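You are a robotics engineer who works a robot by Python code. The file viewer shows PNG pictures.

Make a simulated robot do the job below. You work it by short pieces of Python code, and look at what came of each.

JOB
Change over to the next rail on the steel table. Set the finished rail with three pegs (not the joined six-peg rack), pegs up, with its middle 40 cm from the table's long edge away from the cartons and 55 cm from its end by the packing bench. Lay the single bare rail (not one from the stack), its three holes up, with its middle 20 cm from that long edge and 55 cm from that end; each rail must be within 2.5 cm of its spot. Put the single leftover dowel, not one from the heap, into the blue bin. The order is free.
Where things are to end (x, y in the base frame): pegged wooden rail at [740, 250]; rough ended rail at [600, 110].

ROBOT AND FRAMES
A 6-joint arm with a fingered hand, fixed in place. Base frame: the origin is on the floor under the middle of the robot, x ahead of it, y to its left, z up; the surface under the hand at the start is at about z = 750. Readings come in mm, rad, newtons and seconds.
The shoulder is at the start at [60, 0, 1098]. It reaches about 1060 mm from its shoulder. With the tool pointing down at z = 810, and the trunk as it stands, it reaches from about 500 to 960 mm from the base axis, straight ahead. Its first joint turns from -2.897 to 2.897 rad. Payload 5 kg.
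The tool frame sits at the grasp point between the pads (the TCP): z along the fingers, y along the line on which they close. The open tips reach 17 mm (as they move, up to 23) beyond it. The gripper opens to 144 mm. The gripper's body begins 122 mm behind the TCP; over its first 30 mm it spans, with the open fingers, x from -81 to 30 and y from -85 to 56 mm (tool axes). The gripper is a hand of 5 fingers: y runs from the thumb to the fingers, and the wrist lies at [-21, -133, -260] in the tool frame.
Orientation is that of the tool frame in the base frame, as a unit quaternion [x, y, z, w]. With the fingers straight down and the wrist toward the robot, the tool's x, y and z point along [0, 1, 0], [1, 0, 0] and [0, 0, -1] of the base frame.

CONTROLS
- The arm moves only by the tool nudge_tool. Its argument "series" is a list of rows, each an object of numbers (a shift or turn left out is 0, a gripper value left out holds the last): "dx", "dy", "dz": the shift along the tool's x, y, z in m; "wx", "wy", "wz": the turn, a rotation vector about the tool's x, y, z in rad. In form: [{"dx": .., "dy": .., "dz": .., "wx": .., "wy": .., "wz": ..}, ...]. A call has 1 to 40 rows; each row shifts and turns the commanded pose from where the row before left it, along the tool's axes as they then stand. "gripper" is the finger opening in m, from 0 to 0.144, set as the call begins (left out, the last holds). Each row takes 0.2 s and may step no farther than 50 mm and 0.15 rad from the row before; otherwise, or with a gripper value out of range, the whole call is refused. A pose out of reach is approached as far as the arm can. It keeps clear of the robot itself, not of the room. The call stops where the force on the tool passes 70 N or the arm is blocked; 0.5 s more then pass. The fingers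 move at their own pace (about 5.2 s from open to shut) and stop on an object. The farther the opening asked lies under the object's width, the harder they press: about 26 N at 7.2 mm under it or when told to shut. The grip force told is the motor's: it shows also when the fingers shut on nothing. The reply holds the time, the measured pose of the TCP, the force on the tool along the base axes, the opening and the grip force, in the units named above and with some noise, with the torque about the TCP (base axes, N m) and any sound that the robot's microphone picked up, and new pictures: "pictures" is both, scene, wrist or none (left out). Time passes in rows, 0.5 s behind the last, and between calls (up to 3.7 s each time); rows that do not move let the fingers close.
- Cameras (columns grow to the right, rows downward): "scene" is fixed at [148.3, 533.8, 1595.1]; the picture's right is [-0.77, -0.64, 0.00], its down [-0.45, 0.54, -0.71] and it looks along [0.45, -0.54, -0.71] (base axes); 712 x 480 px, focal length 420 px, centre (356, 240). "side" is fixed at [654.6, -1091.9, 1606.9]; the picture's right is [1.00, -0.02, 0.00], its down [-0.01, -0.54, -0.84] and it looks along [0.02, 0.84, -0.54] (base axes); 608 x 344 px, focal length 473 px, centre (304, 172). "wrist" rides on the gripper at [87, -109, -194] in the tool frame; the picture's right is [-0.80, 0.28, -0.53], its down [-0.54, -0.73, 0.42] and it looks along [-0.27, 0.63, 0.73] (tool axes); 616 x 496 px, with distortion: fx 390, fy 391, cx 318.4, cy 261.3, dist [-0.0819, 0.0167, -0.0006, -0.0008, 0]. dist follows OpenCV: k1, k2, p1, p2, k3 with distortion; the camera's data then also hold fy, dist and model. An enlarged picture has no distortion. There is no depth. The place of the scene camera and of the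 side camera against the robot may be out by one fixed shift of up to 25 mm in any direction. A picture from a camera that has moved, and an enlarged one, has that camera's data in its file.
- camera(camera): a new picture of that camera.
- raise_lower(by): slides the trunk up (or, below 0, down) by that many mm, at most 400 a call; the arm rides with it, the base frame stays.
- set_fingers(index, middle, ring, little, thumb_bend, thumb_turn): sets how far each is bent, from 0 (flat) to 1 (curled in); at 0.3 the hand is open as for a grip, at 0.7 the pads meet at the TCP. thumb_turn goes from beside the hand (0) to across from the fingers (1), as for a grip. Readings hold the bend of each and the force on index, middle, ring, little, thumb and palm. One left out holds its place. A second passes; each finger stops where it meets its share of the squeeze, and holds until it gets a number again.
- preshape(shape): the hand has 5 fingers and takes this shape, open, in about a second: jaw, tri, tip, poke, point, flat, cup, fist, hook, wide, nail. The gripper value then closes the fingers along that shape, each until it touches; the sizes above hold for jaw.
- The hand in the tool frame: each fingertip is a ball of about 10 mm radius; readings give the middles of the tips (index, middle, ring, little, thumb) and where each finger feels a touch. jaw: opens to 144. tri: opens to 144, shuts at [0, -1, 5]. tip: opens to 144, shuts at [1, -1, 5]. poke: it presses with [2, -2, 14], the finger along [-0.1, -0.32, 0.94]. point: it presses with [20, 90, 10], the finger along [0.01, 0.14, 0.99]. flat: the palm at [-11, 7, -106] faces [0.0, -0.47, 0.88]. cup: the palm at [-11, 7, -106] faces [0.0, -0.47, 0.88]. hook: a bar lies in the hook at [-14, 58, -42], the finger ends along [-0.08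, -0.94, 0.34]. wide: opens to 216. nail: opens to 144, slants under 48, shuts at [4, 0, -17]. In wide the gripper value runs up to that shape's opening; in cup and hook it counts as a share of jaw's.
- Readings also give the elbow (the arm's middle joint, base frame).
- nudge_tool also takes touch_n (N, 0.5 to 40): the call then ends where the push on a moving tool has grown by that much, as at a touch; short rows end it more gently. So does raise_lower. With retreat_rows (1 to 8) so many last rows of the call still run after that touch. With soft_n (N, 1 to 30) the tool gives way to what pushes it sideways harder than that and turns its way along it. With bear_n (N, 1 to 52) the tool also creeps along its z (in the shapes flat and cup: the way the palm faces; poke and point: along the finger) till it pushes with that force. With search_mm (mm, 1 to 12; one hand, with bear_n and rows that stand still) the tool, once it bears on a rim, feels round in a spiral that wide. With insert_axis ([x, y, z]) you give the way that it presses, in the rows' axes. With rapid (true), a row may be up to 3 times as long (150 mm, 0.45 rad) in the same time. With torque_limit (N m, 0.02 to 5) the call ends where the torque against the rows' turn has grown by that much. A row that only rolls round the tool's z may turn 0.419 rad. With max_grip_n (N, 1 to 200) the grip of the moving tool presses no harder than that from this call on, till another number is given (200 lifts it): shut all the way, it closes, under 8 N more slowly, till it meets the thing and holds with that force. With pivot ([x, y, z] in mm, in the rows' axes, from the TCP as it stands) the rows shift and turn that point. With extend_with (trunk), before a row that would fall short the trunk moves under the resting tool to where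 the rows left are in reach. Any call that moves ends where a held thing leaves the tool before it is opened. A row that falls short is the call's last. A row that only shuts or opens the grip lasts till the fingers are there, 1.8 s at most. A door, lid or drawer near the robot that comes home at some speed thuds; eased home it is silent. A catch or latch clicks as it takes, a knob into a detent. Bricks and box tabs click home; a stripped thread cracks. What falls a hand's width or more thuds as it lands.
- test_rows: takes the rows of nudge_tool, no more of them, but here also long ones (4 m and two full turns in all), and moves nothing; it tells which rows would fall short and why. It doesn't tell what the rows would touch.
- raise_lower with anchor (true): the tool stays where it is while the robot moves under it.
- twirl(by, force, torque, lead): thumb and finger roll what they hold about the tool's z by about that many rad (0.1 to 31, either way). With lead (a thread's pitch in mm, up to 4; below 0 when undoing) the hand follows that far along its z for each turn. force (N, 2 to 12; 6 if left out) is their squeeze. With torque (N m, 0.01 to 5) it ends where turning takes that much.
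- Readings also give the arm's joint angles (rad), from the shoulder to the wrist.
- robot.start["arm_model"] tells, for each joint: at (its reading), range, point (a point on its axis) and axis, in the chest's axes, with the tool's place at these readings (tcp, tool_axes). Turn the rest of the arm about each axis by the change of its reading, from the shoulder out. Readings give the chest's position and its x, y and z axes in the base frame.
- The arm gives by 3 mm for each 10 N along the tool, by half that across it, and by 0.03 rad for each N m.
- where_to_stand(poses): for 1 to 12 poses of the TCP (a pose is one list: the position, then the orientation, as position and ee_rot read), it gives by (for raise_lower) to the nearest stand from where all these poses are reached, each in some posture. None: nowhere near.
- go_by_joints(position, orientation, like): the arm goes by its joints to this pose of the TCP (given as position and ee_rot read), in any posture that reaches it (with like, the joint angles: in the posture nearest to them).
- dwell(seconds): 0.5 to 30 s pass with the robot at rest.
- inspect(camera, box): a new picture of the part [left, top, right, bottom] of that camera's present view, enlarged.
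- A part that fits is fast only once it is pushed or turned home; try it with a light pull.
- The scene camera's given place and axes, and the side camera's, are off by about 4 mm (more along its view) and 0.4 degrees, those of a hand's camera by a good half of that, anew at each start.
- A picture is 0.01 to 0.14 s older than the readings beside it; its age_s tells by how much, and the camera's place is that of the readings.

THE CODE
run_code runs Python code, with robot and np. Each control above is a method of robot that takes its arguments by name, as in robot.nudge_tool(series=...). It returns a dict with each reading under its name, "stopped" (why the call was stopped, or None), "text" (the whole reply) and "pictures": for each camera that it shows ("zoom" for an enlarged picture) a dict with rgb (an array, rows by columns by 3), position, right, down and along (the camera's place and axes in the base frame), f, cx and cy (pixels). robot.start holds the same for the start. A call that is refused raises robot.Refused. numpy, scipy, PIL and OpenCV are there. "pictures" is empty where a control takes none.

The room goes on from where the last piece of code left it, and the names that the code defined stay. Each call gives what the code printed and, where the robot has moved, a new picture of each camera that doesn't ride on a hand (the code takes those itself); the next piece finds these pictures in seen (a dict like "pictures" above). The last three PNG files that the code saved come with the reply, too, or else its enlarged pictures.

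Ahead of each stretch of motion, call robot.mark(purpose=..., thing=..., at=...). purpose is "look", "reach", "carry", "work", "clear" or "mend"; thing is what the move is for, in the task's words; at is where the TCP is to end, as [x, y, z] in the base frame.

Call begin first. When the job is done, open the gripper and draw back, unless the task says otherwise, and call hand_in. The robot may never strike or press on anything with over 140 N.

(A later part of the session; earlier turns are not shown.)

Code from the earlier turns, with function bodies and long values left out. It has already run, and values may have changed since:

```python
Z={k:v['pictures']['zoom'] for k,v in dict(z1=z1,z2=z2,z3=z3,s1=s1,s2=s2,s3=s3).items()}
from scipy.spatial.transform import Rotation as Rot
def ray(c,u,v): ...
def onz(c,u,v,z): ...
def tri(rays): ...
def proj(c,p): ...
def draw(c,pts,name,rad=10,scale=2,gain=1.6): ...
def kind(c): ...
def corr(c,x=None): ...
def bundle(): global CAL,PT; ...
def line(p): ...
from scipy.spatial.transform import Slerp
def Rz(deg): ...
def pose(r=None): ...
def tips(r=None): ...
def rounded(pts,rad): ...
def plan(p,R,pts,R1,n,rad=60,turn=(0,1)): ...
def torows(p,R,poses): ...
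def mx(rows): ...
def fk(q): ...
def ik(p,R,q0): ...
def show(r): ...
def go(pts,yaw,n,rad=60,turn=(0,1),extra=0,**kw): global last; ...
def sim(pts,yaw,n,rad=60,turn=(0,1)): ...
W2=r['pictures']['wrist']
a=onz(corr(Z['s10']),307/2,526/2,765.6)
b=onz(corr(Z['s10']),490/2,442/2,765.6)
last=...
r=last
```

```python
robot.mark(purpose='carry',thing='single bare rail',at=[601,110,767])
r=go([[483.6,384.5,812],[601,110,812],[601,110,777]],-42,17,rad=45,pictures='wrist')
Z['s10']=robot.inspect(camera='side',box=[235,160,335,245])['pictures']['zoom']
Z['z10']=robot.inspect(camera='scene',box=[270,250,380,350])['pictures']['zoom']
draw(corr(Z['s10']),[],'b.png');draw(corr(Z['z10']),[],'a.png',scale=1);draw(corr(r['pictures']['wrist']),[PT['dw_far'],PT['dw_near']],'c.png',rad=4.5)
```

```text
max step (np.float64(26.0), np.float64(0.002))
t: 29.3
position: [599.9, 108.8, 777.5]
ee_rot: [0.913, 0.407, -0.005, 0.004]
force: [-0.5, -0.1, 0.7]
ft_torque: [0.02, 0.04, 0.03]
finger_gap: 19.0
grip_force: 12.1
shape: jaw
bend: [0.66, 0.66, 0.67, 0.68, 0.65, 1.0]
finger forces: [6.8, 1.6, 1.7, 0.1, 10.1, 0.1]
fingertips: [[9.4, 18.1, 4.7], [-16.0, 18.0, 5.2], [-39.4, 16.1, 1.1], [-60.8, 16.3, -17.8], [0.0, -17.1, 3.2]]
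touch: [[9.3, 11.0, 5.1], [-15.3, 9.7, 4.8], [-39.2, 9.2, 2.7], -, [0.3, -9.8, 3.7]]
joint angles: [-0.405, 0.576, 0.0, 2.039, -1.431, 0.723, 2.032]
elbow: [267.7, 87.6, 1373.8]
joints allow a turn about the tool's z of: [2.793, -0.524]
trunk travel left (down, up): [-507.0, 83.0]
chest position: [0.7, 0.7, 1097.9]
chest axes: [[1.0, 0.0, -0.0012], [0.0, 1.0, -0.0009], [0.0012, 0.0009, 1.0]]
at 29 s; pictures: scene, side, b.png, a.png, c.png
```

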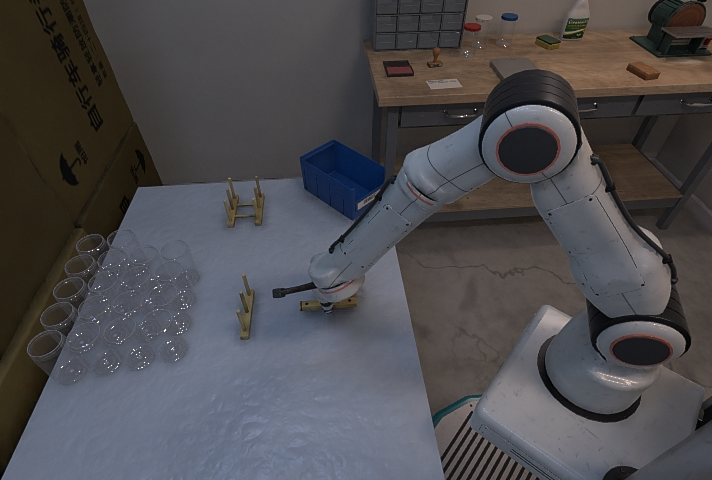

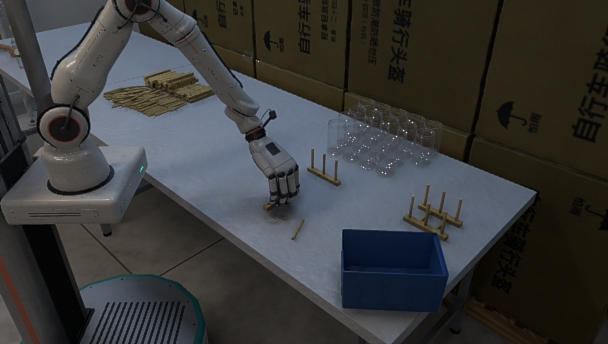

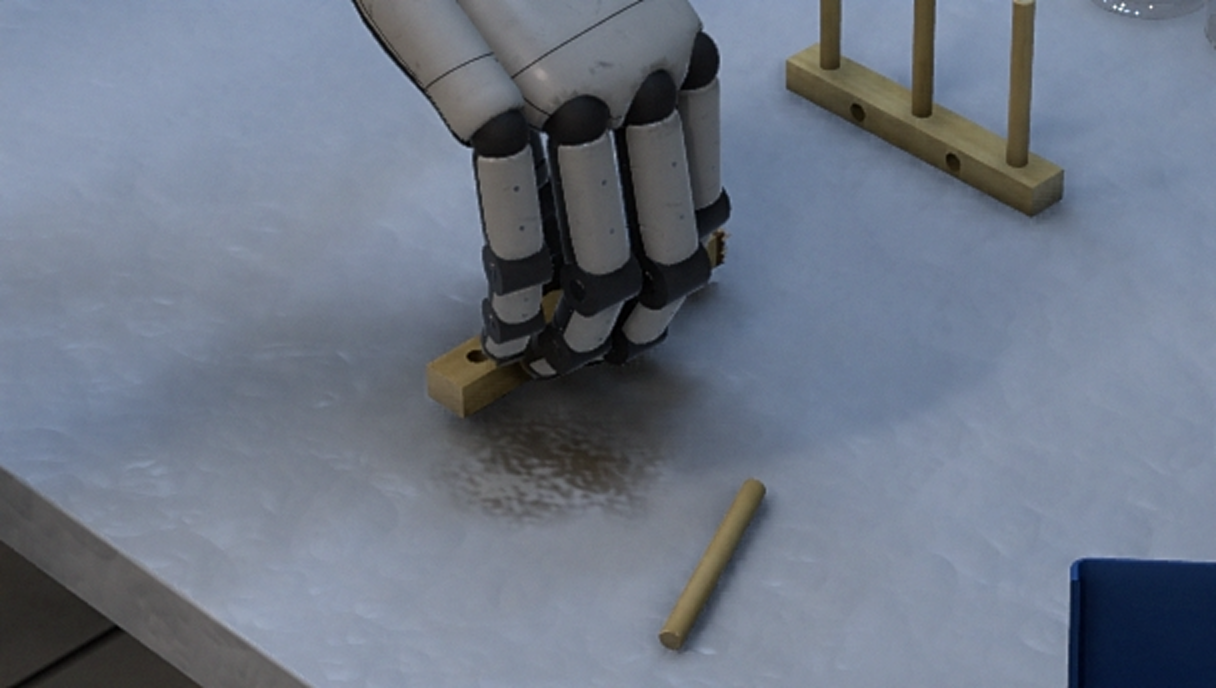

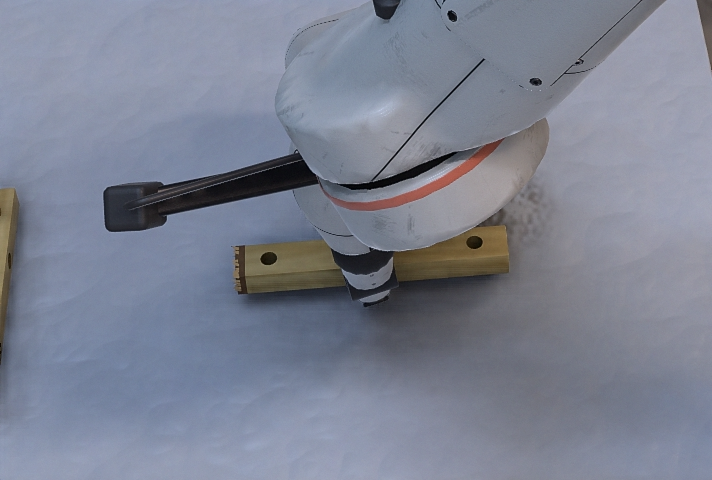

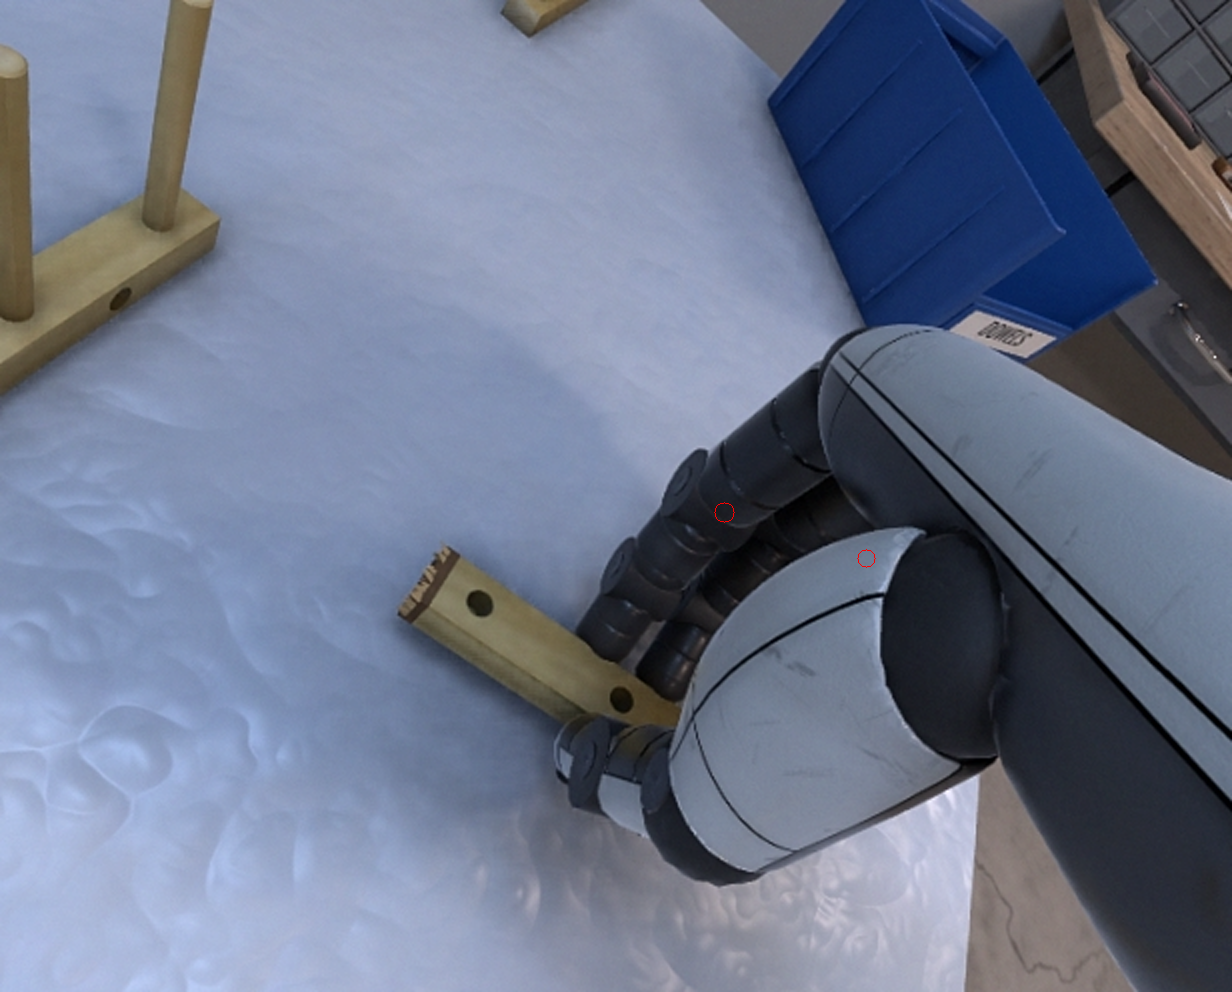

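```python
p,R=pose()
ds=np.cumsum([3,3,2,1.5,1.2,1.0])
sl=Slerp([0,1],Rot.from_matrix([R,Rz(-42)]))
rows=torows(p,R,[(p+[0,0,-d],sl(min(1,d/8)*0.7).as_matrix()) for d in ds])
last=robot.nudge_tool(series=rows,touch_n=2); r=last
print(r['text'])
if r['position'][2]<769.5:
    robot.mark(purpose='clear',thing='single bare rail',at=[601,110,810])
    last=robot.nudge_tool(series=[dict(dx=0.0)],gripper=0.036,pictures='wrist'); r=last
    print(r['text'])
    draw(r['pictures']['wrist'],[],'c.png',scale=1)
Z['s3b']=robot.inspect(camera='side',box=[260,205,330,245])['pictures']['zoom']
draw(corr(Z['s3b']),[PT['dw_far'],PT['dw_near']],'b.png',rad=4.5)
```

```text
t: 31.1
position: [599.4, 109.8, 768.2]
ee_rot: [0.914, 0.406, 0.002, -0.002]
force: [0.0, 1.0, -0.6]
ft_torque: [-0.05, 0.0, 0.0]
finger_gap: 18.3
grip_force: 12.0
shape: jaw
bend: [0.66, 0.66, 0.67, 0.68, 0.65, 1.0]
finger forces: [6.5, 1.5, 1.7, 0.1, 9.6, 0.0]
fingertips: [[9.4, 18.1, 4.7], [-16.0, 18.0, 5.2], [-40.1, 15.6, 0.1], [-60.8, 16.3, -17.8], [-0.2, -17.9, 3.5]]
touch: [[8.8, 10.2, 4.7], [-15.1, 9.1, 4.6], [-38.8, 8.4, 1.3], -, [0.0, -10.0, 4.3]]
joint angles: [-0.403, 0.593, 0.0, 2.044, -1.463, 0.698, 2.089]
elbow: [270.5, 91.5, 1367.7]
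joints allow a turn about the tool's z of: [2.793, -0.524]
trunk travel left (down, up): [-507.0, 83.0]
chest position: [0.6, 0.7, 1097.9]
chest axes: [[1.0, 0.0, -0.0011], [0.0, 1.0, -0.0009], [0.0011, 0.0009, 1.0]]
stopped in row 6: the force on the tool changed by as much as was asked; the commanded pose now lies on the row's line, as far along as the tool got
t: 32.6
position: [599.5, 109.9, 768.3]
ee_rot: [0.914, 0.406, 0.002, -0.002]
force: [-0.6, 0.0, 1.1]
mean force: [0.11, -0.17, 0.57]
ft_torque: [0.01, 0.01, 0.0]
finger_gap: 38.5
grip_force: 4.0
shape: jaw
bend: [0.6, 0.6, 0.6, 0.6, 0.59, 1.0]
finger forces: [0.2, 0.1, 0.0, 0.1, 0.2, 0.0]
fingertips: [[8.6, 29.1, 4.4], [-16.1, 28.1, 5.4], [-39.1, 28.8, 0.1], [-61.3, 31.0, -18.0], [-0.9, -30.7, 4.2]]
joint angles: [-0.403, 0.593, 0.0, 2.044, -1.463, 0.696, 2.091]
elbow: [270.5, 91.5, 1367.7]
joints allow a turn about the tool's z of: [2.793, -0.524]
trunk travel left (down, up): [-507.0, 83.0]
chest position: [0.6, 0.7, 1097.9]
chest axes: [[1.0, 0.0, -0.0011], [0.0, 1.0, -0.0009], [0.0011, 0.0009, 1.0]]
at 33 s; pictures: scene, side, c.png, b.png
```

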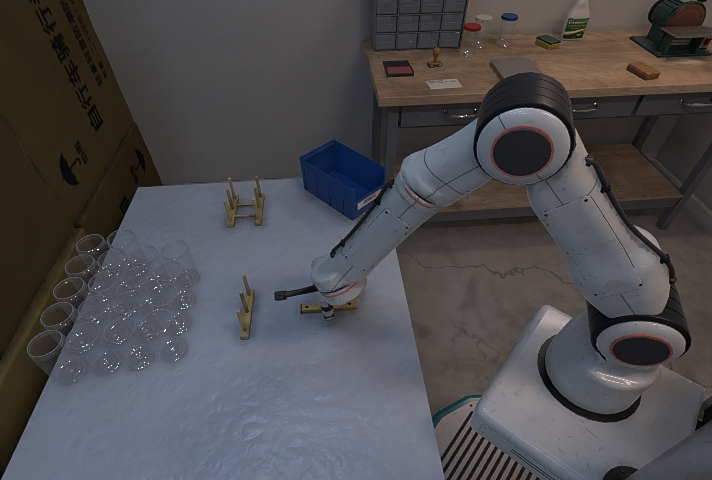

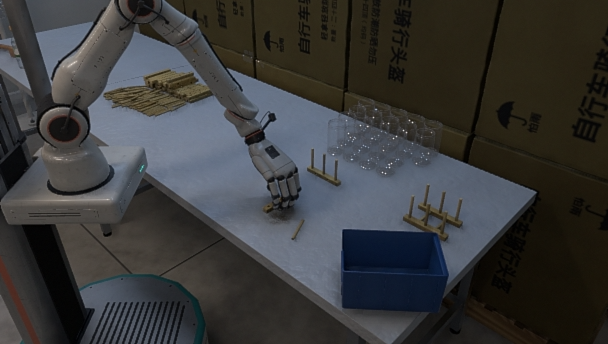

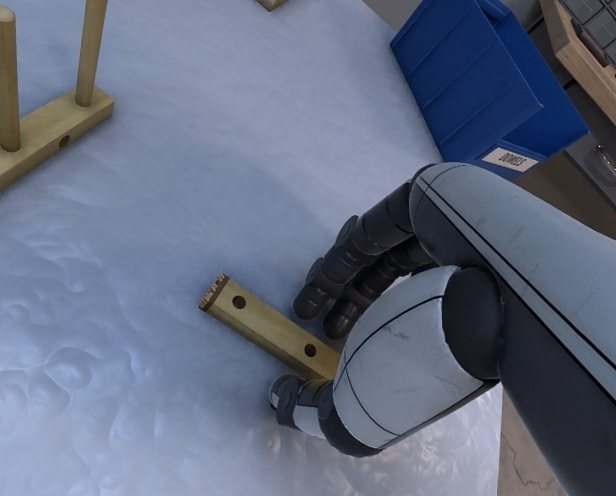

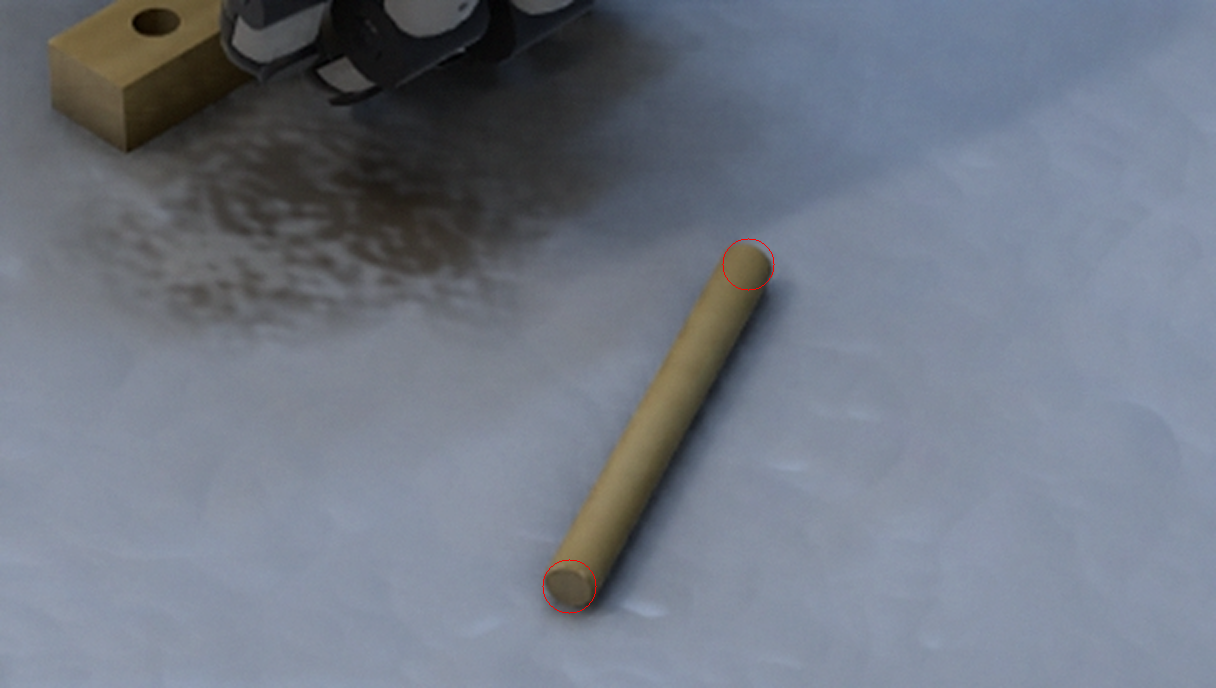

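```python
r=go([[600,109.5,816]],-42,5)
assert r['stopped'] is None
dm=(PT['dw_far']+PT['dw_near'])/2; dd=PT['dw_far']-PT['dw_near']; dyaw=np.degrees(np.arctan2(dd[1],dd[0]))-90
tg=dm-4*Rz(dyaw)[:,0]; print(dm,dyaw,tg)
robot.mark(purpose='reach',thing='single leftover dowel',at=[float(tg[0]),float(tg[1]),750])
last=robot.preshape(shape='nail'); print(last['text'])
r=go([[tg[0],tg[1],816],[tg[0],tg[1],782]],dyaw,20,rad=30,gripper=0.020,pictures='wrist')
print(tips())
Z['s12']=robot.inspect(camera='side',box=[250,175,350,250])['pictures']['zoom']
Z['z12']=robot.inspect(camera='scene',box=[290,225,400,325])['pictures']['zoom']
draw(corr(Z['s12']),[PT['dw_far'],PT['dw_near']],'b.png',rad=4.5);draw(corr(Z['z12']),[PT['dw_far'],PT['dw_near']],'a.png',rad=4.5);draw(corr(r['pictures']['wrist']),[PT['dw_far'],PT['dw_near']],'c.png',rad=4.5)
```

```text
max step (np.float64(12.0), np.float64(0.001))
t: 33.3
position: [600.7, 110.2, 779.5]
ee_rot: [0.914, 0.407, 0.003, -0.003]
force: [0.1, 0.1, 0.7]
ft_torque: [0.0, 0.0, -0.01]
finger_gap: 37.1
grip_force: 0.0
shape: jaw
bend: [0.6, 0.6, 0.6, 0.6, 0.6, 1.0]
finger forces: [0.0, 0.0, 0.0, 0.1, 0.0, 0.0]
fingertips: [[9.0, 27.7, 4.9], [-16.1, 28.1, 5.4], [-39.1, 28.8, 0.1], [-61.3, 31.0, -18.0], [-0.1, -29.6, 3.2]]
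joint angles: [-0.403, 0.564, 0.0, 2.049, -1.433, 0.705, 2.049]
elbow: [265.6, 87.6, 1375.9]
joints allow a turn about the tool's z of: [2.793, -0.524]
trunk travel left (down, up): [-507.0, 83.0]
chest position: [0.4, 0.6, 1097.9]
chest axes: [[1.0, 0.0, -0.0009], [0.0, 1.0, -0.0009], [0.0009, 0.0009, 1.0]]
stopped in row 2: the held thing left the tool; the commanded pose is now the measured one
Traceback (most recent call last):
  File "code23", line 3, in <module>
    assert r['stopped'] is None
           ^^^^^^^^^^^^^^^^^^^^
AssertionError
at 33 s; pictures: scene, side
```

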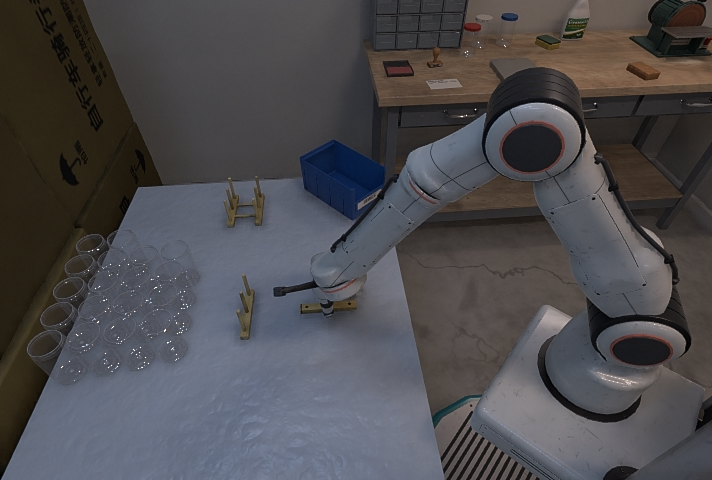

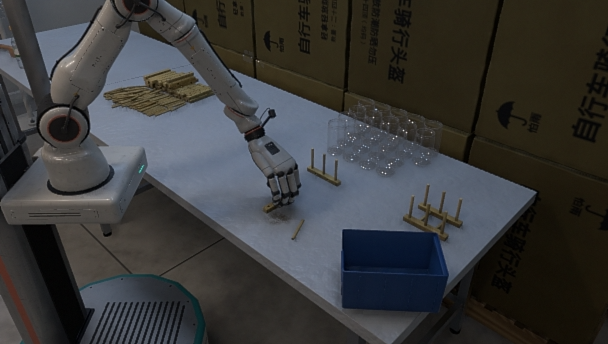

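```python
Z['z10']=robot.inspect(camera='scene',box=[285,275,375,340])['pictures']['zoom']
Z['s3b']=robot.inspect(camera='side',box=[260,205,330,245])['pictures']['zoom']
w=robot.camera(camera='wrist')['pictures']['wrist']
draw(corr(Z['z10']),[[600,110,765.8]],'a.png',rad=4.5,scale=1);draw(corr(Z['s3b']),[],'b.png');draw(corr(w),[[600,110,765.8]],'c.png',rad=4.5)
```

```text
at 33 s; pictures: a.png, b.png, c.png
```

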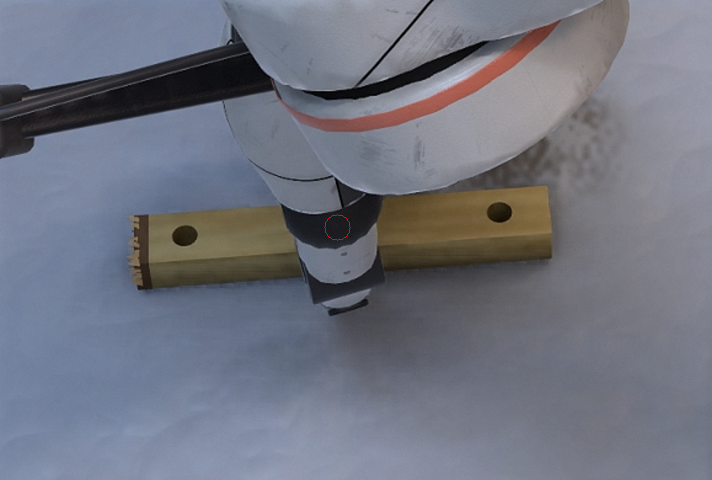

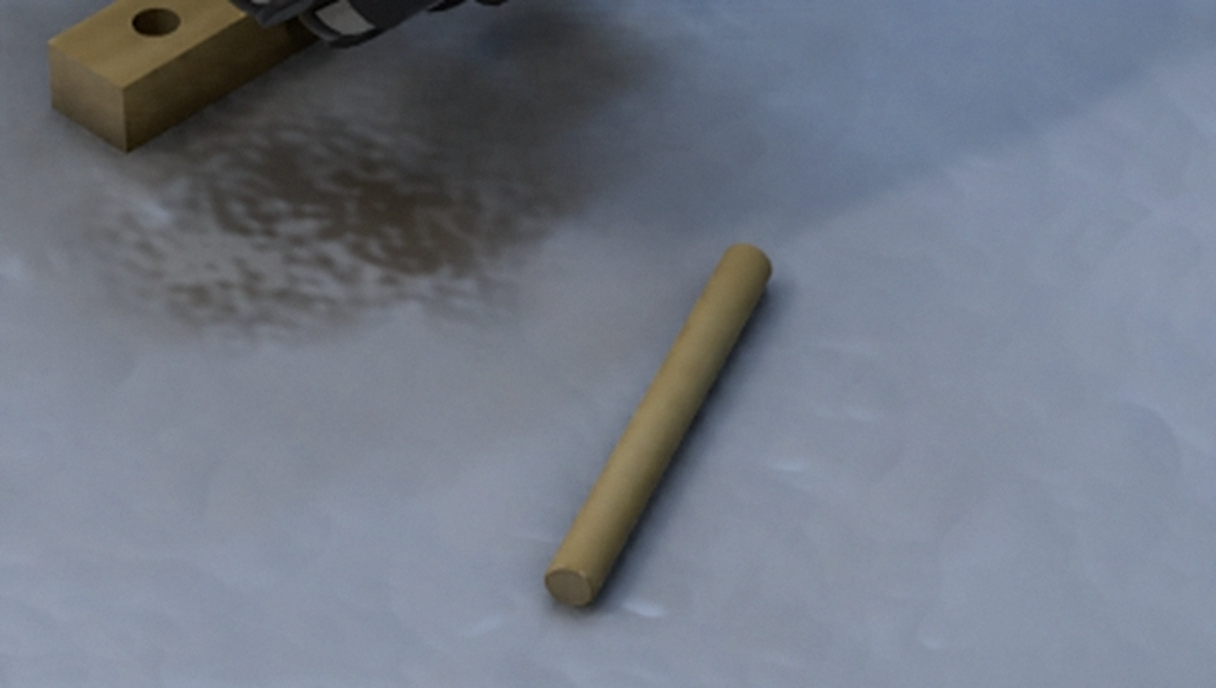

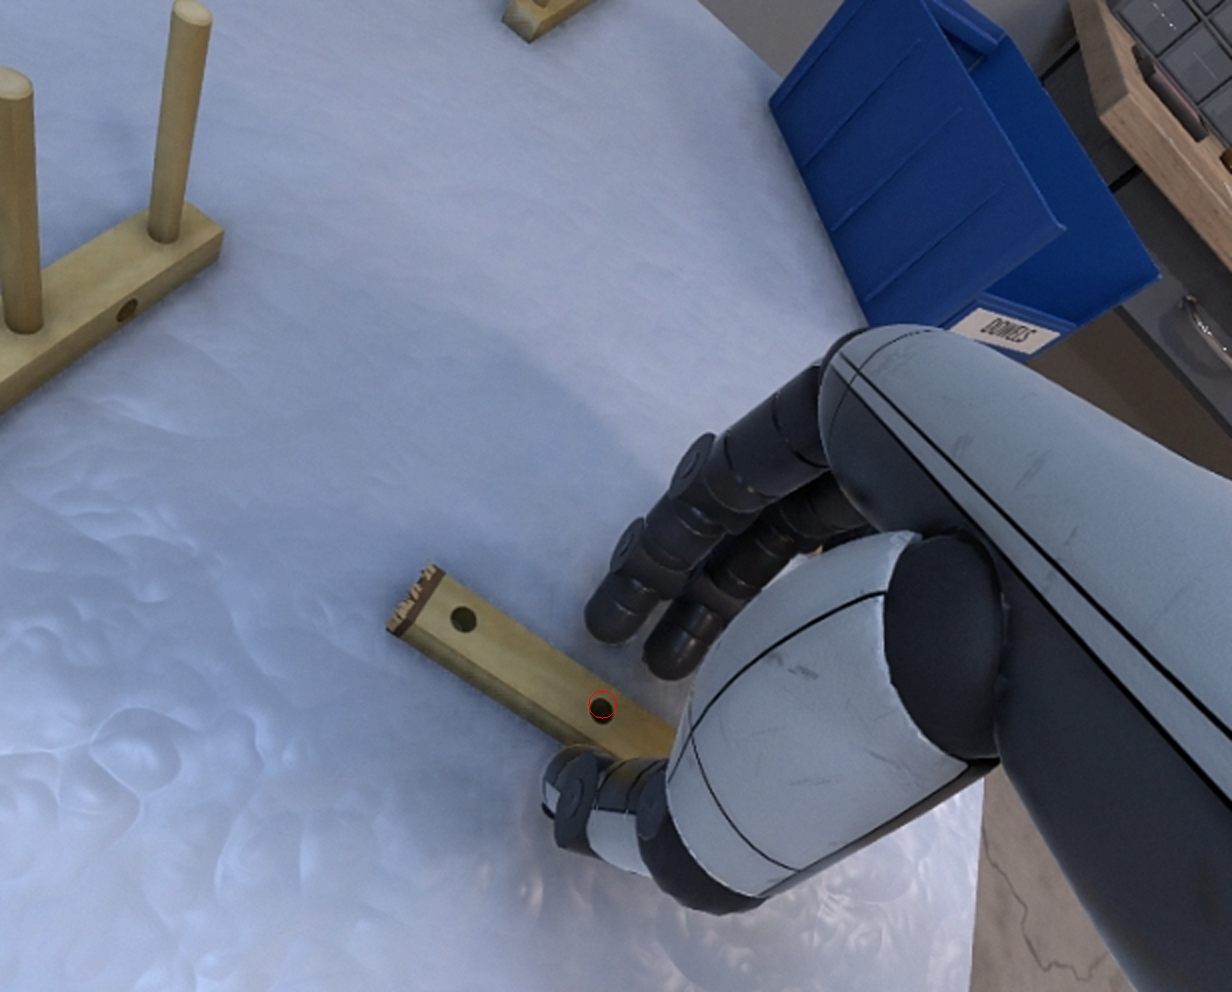

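```python
r=go([[600.5,109.5,814]],-42,4)
assert r['stopped'] is None
dm=(PT['dw_far']+PT['dw_near'])/2; dd=PT['dw_far']-PT['dw_near']; dyaw=np.degrees(np.arctan2(dd[1],dd[0]))-90
tg=dm-4*Rz(dyaw)[:,0]; print(dm,dyaw,tg)
robot.mark(purpose='reach',thing='single leftover dowel',at=[float(tg[0]),float(tg[1]),750])
last=robot.preshape(shape='nail'); print(last['text'])
r=go([[tg[0],tg[1],814],[tg[0],tg[1],782]],dyaw,20,rad=30,gripper=0.020,pictures='wrist')
print(tips())
Z['s12']=robot.inspect(camera='side',box=[250,175,350,250])['pictures']['zoom']
Z['z12']=robot.inspect(camera='scene',box=[290,225,400,325])['pictures']['zoom']
draw(corr(Z['s12']),[PT['dw_far'],PT['dw_near']],'b.png',rad=4.5);draw(corr(Z['z12']),[PT['dw_far'],PT['dw_near']],'a.png',rad=4.5);draw(corr(r['pictures']['wrist']),[PT['dw_far'],PT['dw_near']],'c.png',rad=4.5)
```

```text
max step (np.float64(10.8), np.float64(0.003))
t: 34.5
position: [600.3, 110.0, 814.1]
ee_rot: [0.913, 0.407, -0.001, 0.0]
force: [0.2, 0.0, 0.1]
ft_torque: [0.0, -0.01, 0.0]
finger_gap: 35.9
grip_force: 0.1
shape: jaw
bend: [0.6, 0.6, 0.6, 0.6, 0.6, 1.0]
finger forces: [0.0, 0.0, 0.0, 0.0, 0.1, 0.0]
fingertips: [[9.0, 27.7, 4.9], [-16.1, 28.1, 5.4], [-39.1, 28.8, 0.1], [-61.3, 31.0, -18.0], [-0.1, -29.6, 3.2]]
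joint angles: [-0.401, 0.485, 0.0, 2.054, -1.344, 0.742, 1.915]
elbow: [245.3, 77.8, 1396.2]
joints allow a turn about the tool's z of: [2.793, -0.698]
trunk travel left (down, up): [-507.0, 83.0]
chest position: [0.5, 0.7, 1097.9]
chest axes: [[1.0, 0.0, -0.001], [0.0, 1.0, -0.0009], [0.001, 0.0009, 1.0]]
[650.4 -28.7 755. ] -20.19665975967473 [649.1 -32.5 755. ]
t: 35.4
position: [600.2, 110.1, 813.8]
ee_rot: [0.913, 0.407, -0.002, 0.0]
force: [0.3, -1.1, -0.5]
ft_torque: [-0.03, 0.02, 0.02]
finger_gap: 138.0
grip_force: 0.0
shape: nail
bend: [0.3, 0.91, 0.94, 0.94, 0.33, 0.98]
finger forces: [0.1, 0.1, 0.0, 0.1, 0.1, 0.0]
fingertips: [[0.0, 81.7, 4.2], [-13.2, -6.5, -62.3], [-35.1, -10.1, -75.8], [-51.9, -11.6, -81.7], [-0.1, -81.6, 2.7]]
joint angles: [-0.403, 0.487, 0.0, 2.054, -1.344, 0.744, 1.913]
elbow: [245.3, 77.8, 1396.2]
trunk travel left (down, up): [-507.0, 83.0]
chest position: [0.5, 0.7, 1097.9]
chest axes: [[1.0, 0.0, -0.001], [0.0, 1.0, -0.0009], [0.001, 0.0009, 1.0]]
max step (np.float64(10.9), np.float64(0.024))
t: 39.8
position: [648.3, -34.2, 782.4]
ee_rot: [0.819, 0.574, 0.0, 0.001]
force: [0.3, -0.2, -0.2]
ft_torque: [0.01, 0.02, 0.0]
finger_gap: 20.4
grip_force: 0.0
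shape: nail
bend: [0.72, 0.93, 0.95, 0.96, 0.5, 1.0]
finger forces: [0.0, 0.0, 0.0, 0.0, 0.0, 0.1]
fingertips: [[3.7, 19.6, -15.8], [-12.6, -4.8, -66.5], [-35.1, -10.0, -79.0], [-52.0, -12.3, -87.1], [2.2, -21.4, -17.0]]
joint angles: [0.019, 0.545, 0.0, 2.075, -2.094, 0.253, 2.244]
elbow: [276.6, -1.3, 1379.4]
joints allow a turn about the tool's z of: [3.491, 0.0]
trunk travel left (down, up): [-507.0, 83.0]
chest position: [0.9, 0.6, 1097.1]
chest axes: [[1.0, 0.0, -0.0012], [0.0, 1.0, -0.0003], [0.0012, 0.0003, 1.0]]
[[668.  -37.4 798.2]
 [639.4 -44.3 848.9]
 [626.8 -63.7 861.4]
 [618.9 -78.7 869.5]
 [628.9 -24.8 799.4]]
at 40 s; pictures: scene, side, b.png, a.png, c.png
```

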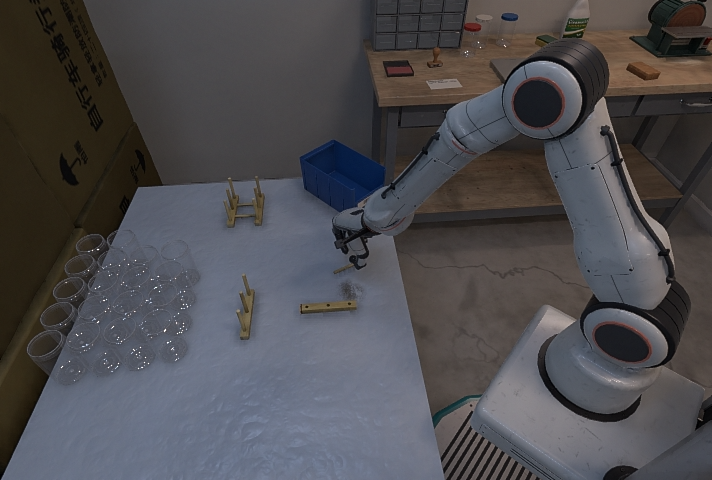

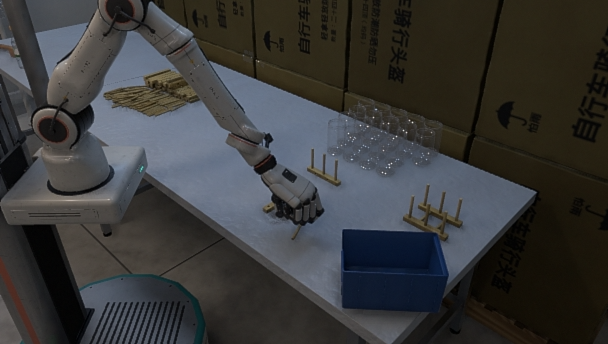

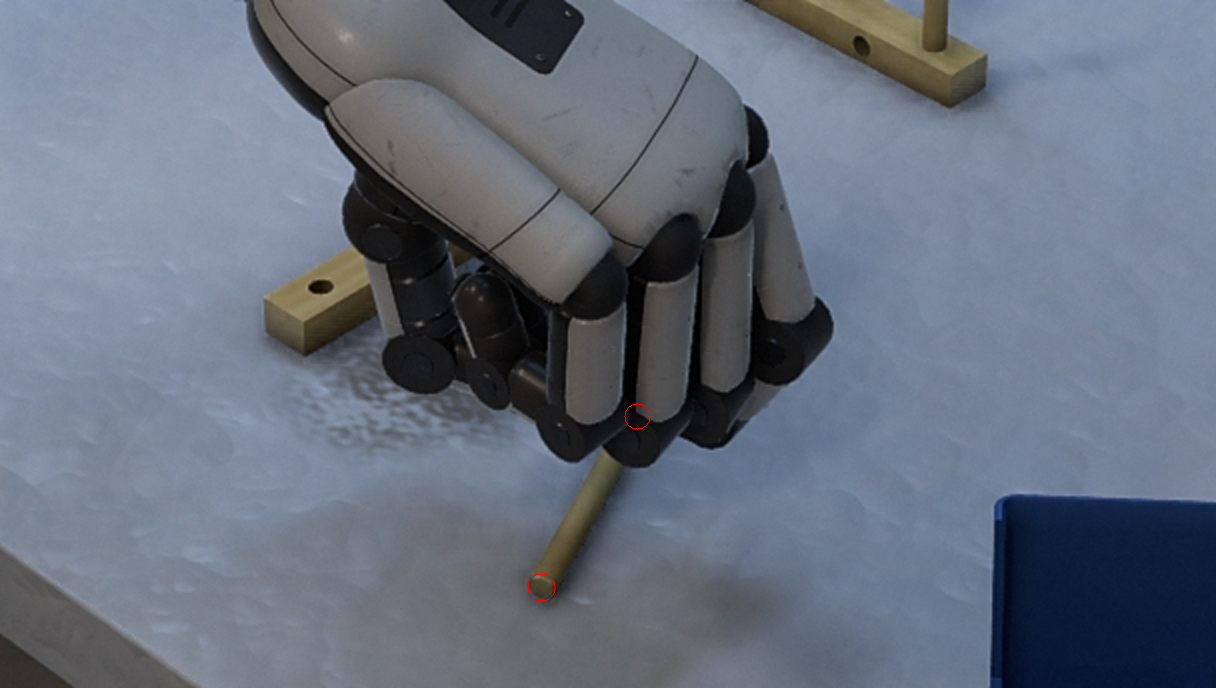

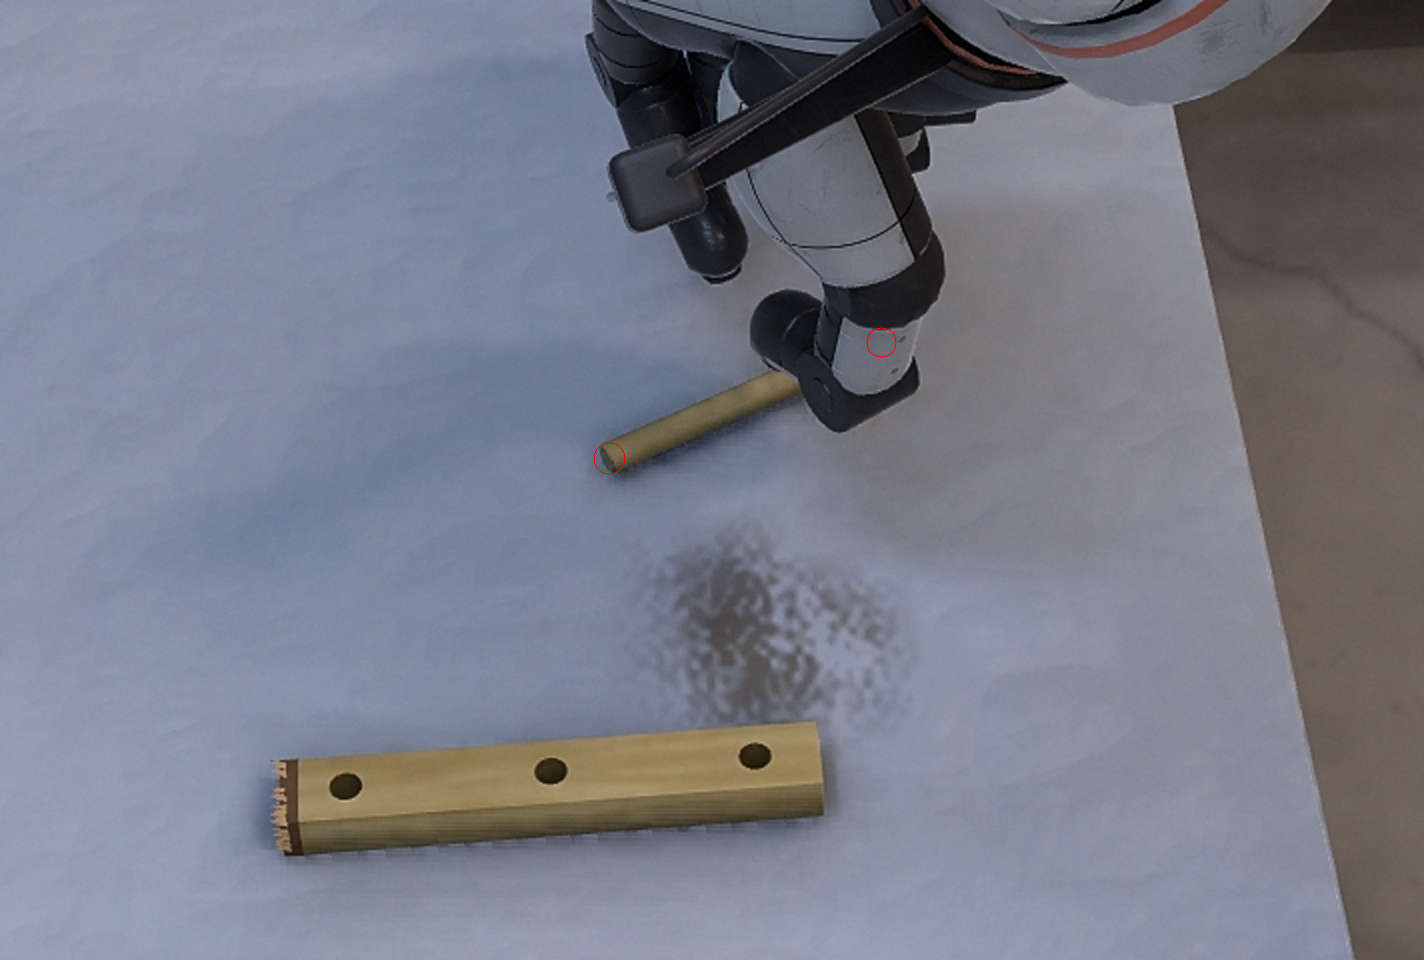

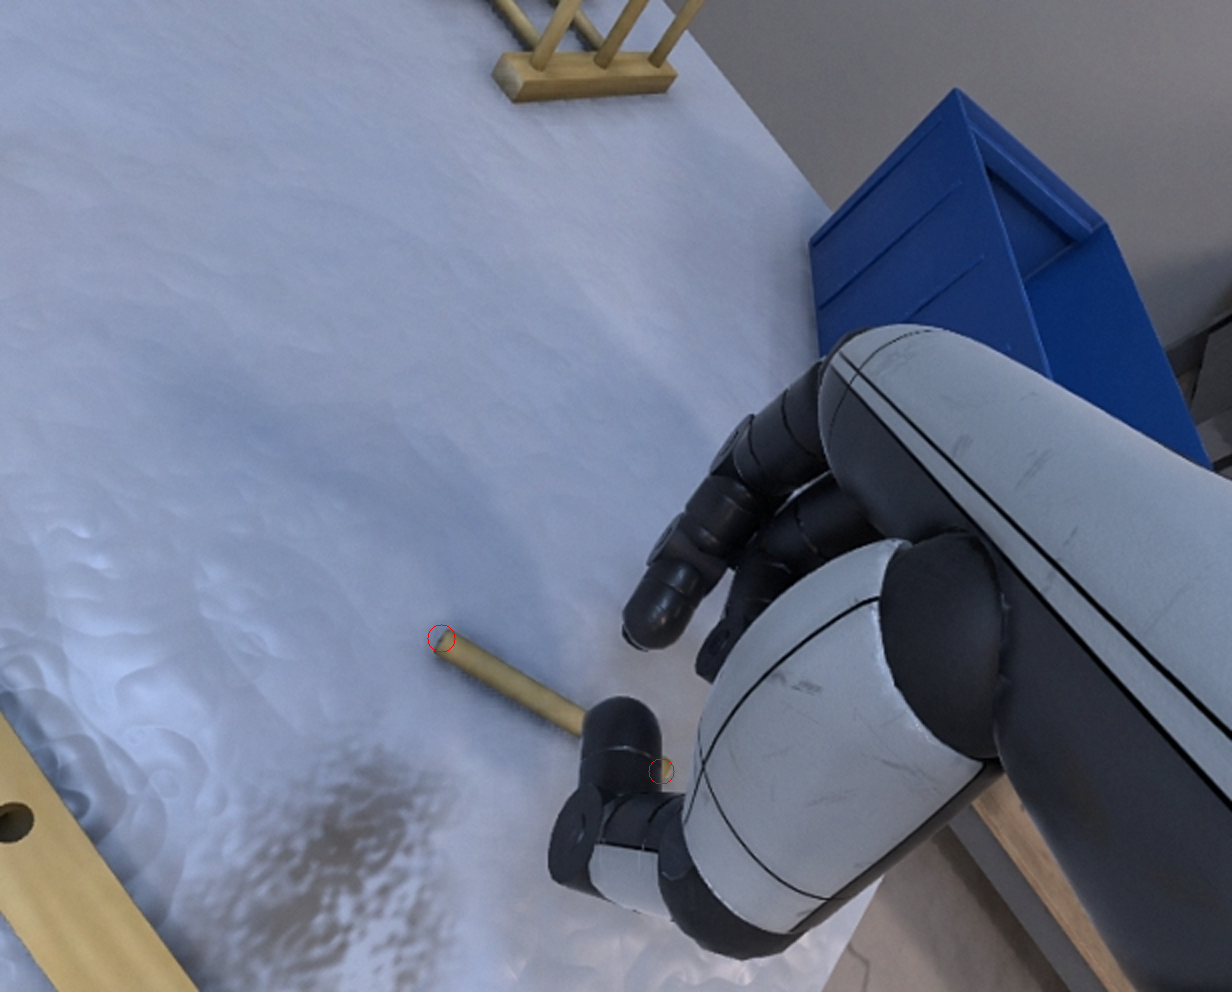

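```python
print('bare mid',onz(corr(Z['z12']),550/2,771/2,765.8))
r=go([[649.7,-32.0,752]],dyaw,5)
assert r['stopped'] is None
print(tips()[[0,4]].mean(0))
p,R=pose(); e=R.T@(np.array([649.7,-32.0,p[2]])-p); print('err',e)
rows=[dict(dx=float(e[0])/2000*0.7,dy=float(e[1])/2000*0.7,dz=0.0015)]*2+[dict(dz=0.0012)]*5
last=robot.nudge_tool(series=rows,touch_n=3,pictures='wrist'); r=last; print(r['text']); print(tips())
Z['s12']=robot.inspect(camera='side',box=[250,185,350,255])['pictures']['zoom']
Z['z12']=robot.inspect(camera='scene',box=[310,235,390,295])['pictures']['zoom']
draw(corr(Z['s12']),[],'b.png',scale=1);draw(corr(Z['z12']),[],'a.png',scale=1);draw(corr(r['pictures']['wrist']),[PT['dw_far']],'c.png',rad=4.5)
```

```text
bare mid [599.7 108.1 765.8]
max step (np.float64(7.7), np.float64(0.001))
t: 41.2
position: [651.8, -30.8, 753.8]
ee_rot: [0.822, 0.57, 0.003, -0.001]
force: [0.1, -0.3, 0.4]
ft_torque: [0.02, -0.04, -0.01]
finger_gap: 20.4
grip_force: 0.1
shape: nail
bend: [0.72, 0.93, 0.95, 0.96, 0.5, 1.0]
finger forces: [0.0, 0.0, 0.0, 0.0, 0.0, 0.1]
fingertips: [[3.7, 19.6, -15.8], [-12.6, -4.8, -66.5], [-35.1, -10.0, -79.0], [-52.0, -12.3, -87.1], [2.2, -21.4, -17.0]]
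joint angles: [0.012, 0.62, 0.0, 2.054, -2.29, 0.291, 2.442]
elbow: [297.9, 1.7, 1362.4]
joints allow a turn about the tool's z of: [3.491, 0.0]
trunk travel left (down, up): [-507.0, 83.0]
chest position: [1.0, 0.7, 1097.1]
chest axes: [[1.0, 0.0, -0.0013], [0.0, 1.0, -0.0004], [0.0013, 0.0004, 1.0]]
[651.9 -27.8 770.2]
err [-1.9 -1.5 -0. ]
t: 42.9
position: [650.2, -31.6, 744.3]
ee_rot: [0.822, 0.57, 0.004, -0.001]
force: [1.2, -0.7, 2.8]
ft_torque: [0.02, -0.05, -0.05]
finger_gap: 20.9
grip_force: 0.0
shape: nail
bend: [0.73, 0.93, 0.95, 0.96, 0.5, 1.0]
finger forces: [2.6, 0.1, 0.1, 0.1, 0.1, 0.0]
fingertips: [[3.7, 19.6, -15.8], [-12.6, -4.8, -66.5], [-35.1, -10.0, -79.0], [-52.0, -12.3, -87.1], [2.2, -21.4, -17.0]]
touch: [[8.2, 13.9, -6.4], -, -, -, -]
joint angles: [0.014, 0.641, 0.0, 2.054, -2.363, 0.307, 2.51]
elbow: [304.5, -2.8, 1358.4]
joints allow a turn about the tool's z of: [3.491, 0.0]
trunk travel left (down, up): [-507.0, 83.0]
chest position: [0.9, 0.6, 1097.2]
chest axes: [[1.0, 0.0, -0.0012], [0.0, 1.0, -0.0003], [0.0012, 0.0003, 1.0]]
[[669.8 -35.1 760.2]
 [640.9 -42.1 810.7]
 [628.1 -61.5 823. ]
 [620.  -76.5 831. ]
 [630.8 -22.1 761.3]]
at 43 s; pictures: scene, side, b.png, a.png, c.png
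```

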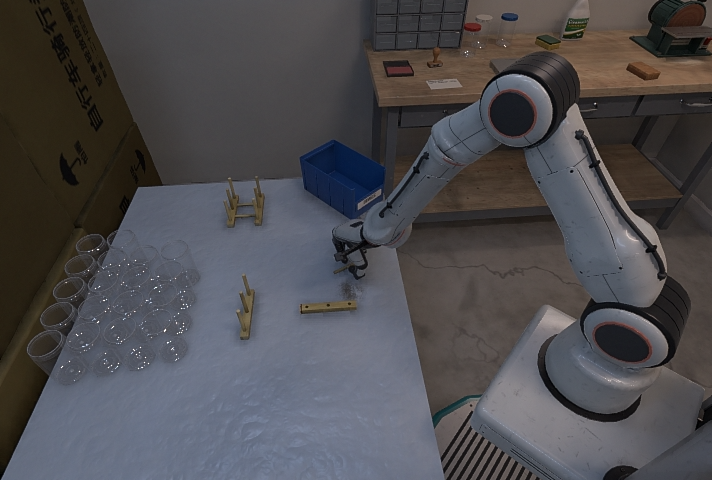

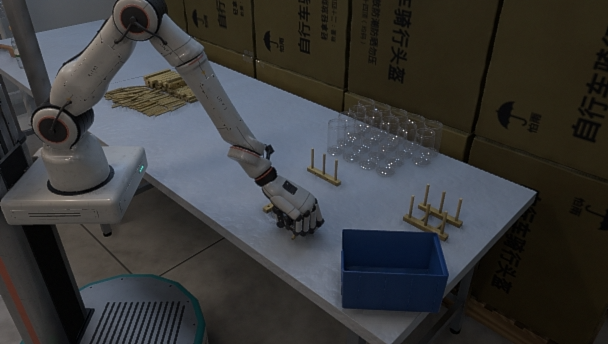

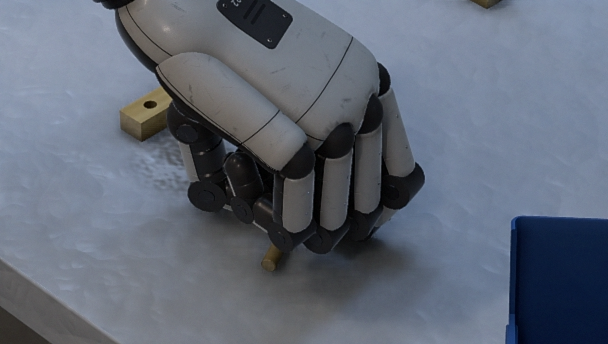

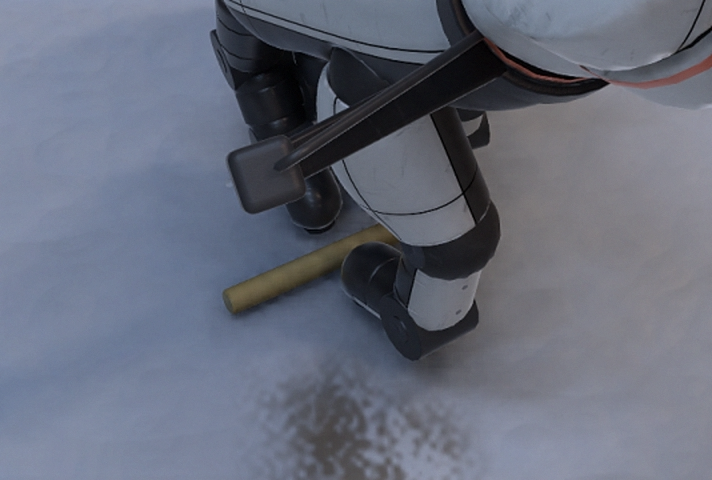

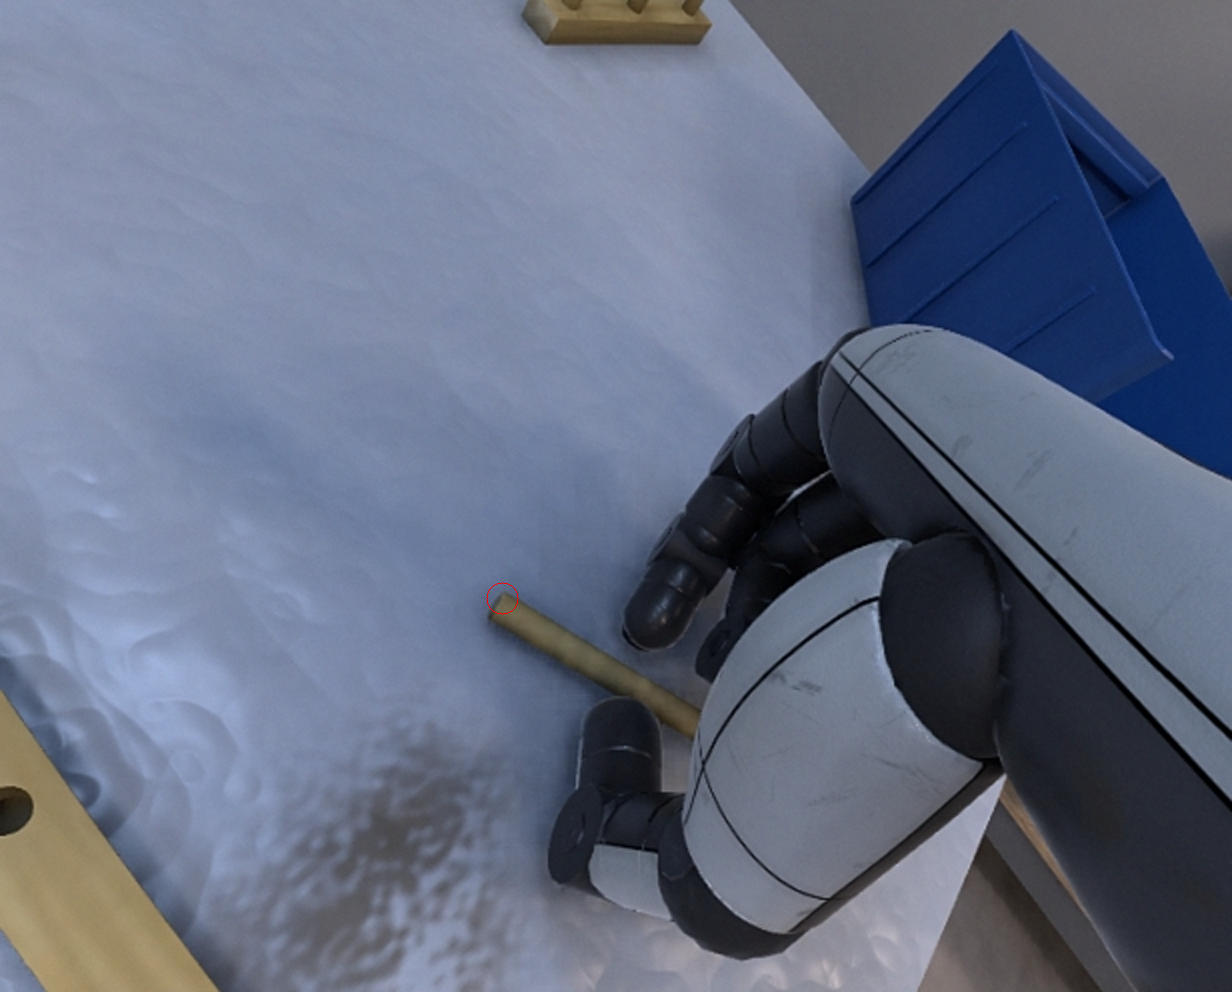

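```python
last=robot.nudge_tool(series=[dict(dx=0.0)]*7,gripper=0.0,max_grip_n=5,bear_n=3,pictures='wrist'); r=last; print(r['text']); print(tips())
Z['z12']=robot.inspect(camera='scene',box=[310,235,390,295])['pictures']['zoom']
Z['w5']=robot.inspect(camera='wrist',box=[225,260,385,390])['pictures']['zoom']
draw(corr(Z['z12']),[],'a.png',scale=1);draw(Z['w5'],[],'c.png',scale=1)
```

```text
t: 45.4
position: [649.7, -32.1, 744.4]
ee_rot: [0.822, 0.57, 0.003, -0.001]
force: [0.5, 0.0, 3.8]
mean force: [0.12, -0.36, 2.44]
ft_torque: [0.03, -0.02, -0.02]
finger_gap: 2.1
grip_force: 4.6
shape: nail
bend: [0.75, 0.99, 1.0, 1.0, 0.55, 1.0]
finger forces: [5.8, 0.0, 0.0, 0.0, 4.7, 0.0]
fingertips: [[6.1, 9.5, -16.4], [-11.6, -4.1, -79.8], [-34.6, -7.7, -91.8], [-51.8, -9.2, -98.7], [3.0, -12.2, -17.7]]
touch: [[7.5, 3.1, -11.5], -, -, -, [2.9, -5.8, -11.9]]
joint angles: [0.016, 0.641, 0.0, 2.054, -2.363, 0.305, 2.51]
elbow: [304.5, -2.8, 1358.4]
joints allow a turn about the tool's z of: [3.491, 0.0]
trunk travel left (down, up): [-507.0, 83.0]
chest position: [0.8, 0.6, 1097.1]
chest axes: [[1.0, 0.0, -0.0011], [0.0, 1.0, -0.0003], [0.0011, 0.0003, 1.0]]
[[660.7 -29.8 760.9]
 [641.5 -41.9 824.1]
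 [630.  -62.3 836. ]
 [622.6 -77.9 842.8]
 [639.3 -25.1 762.1]]
at 45 s; pictures: scene, side, a.png, c.png
```

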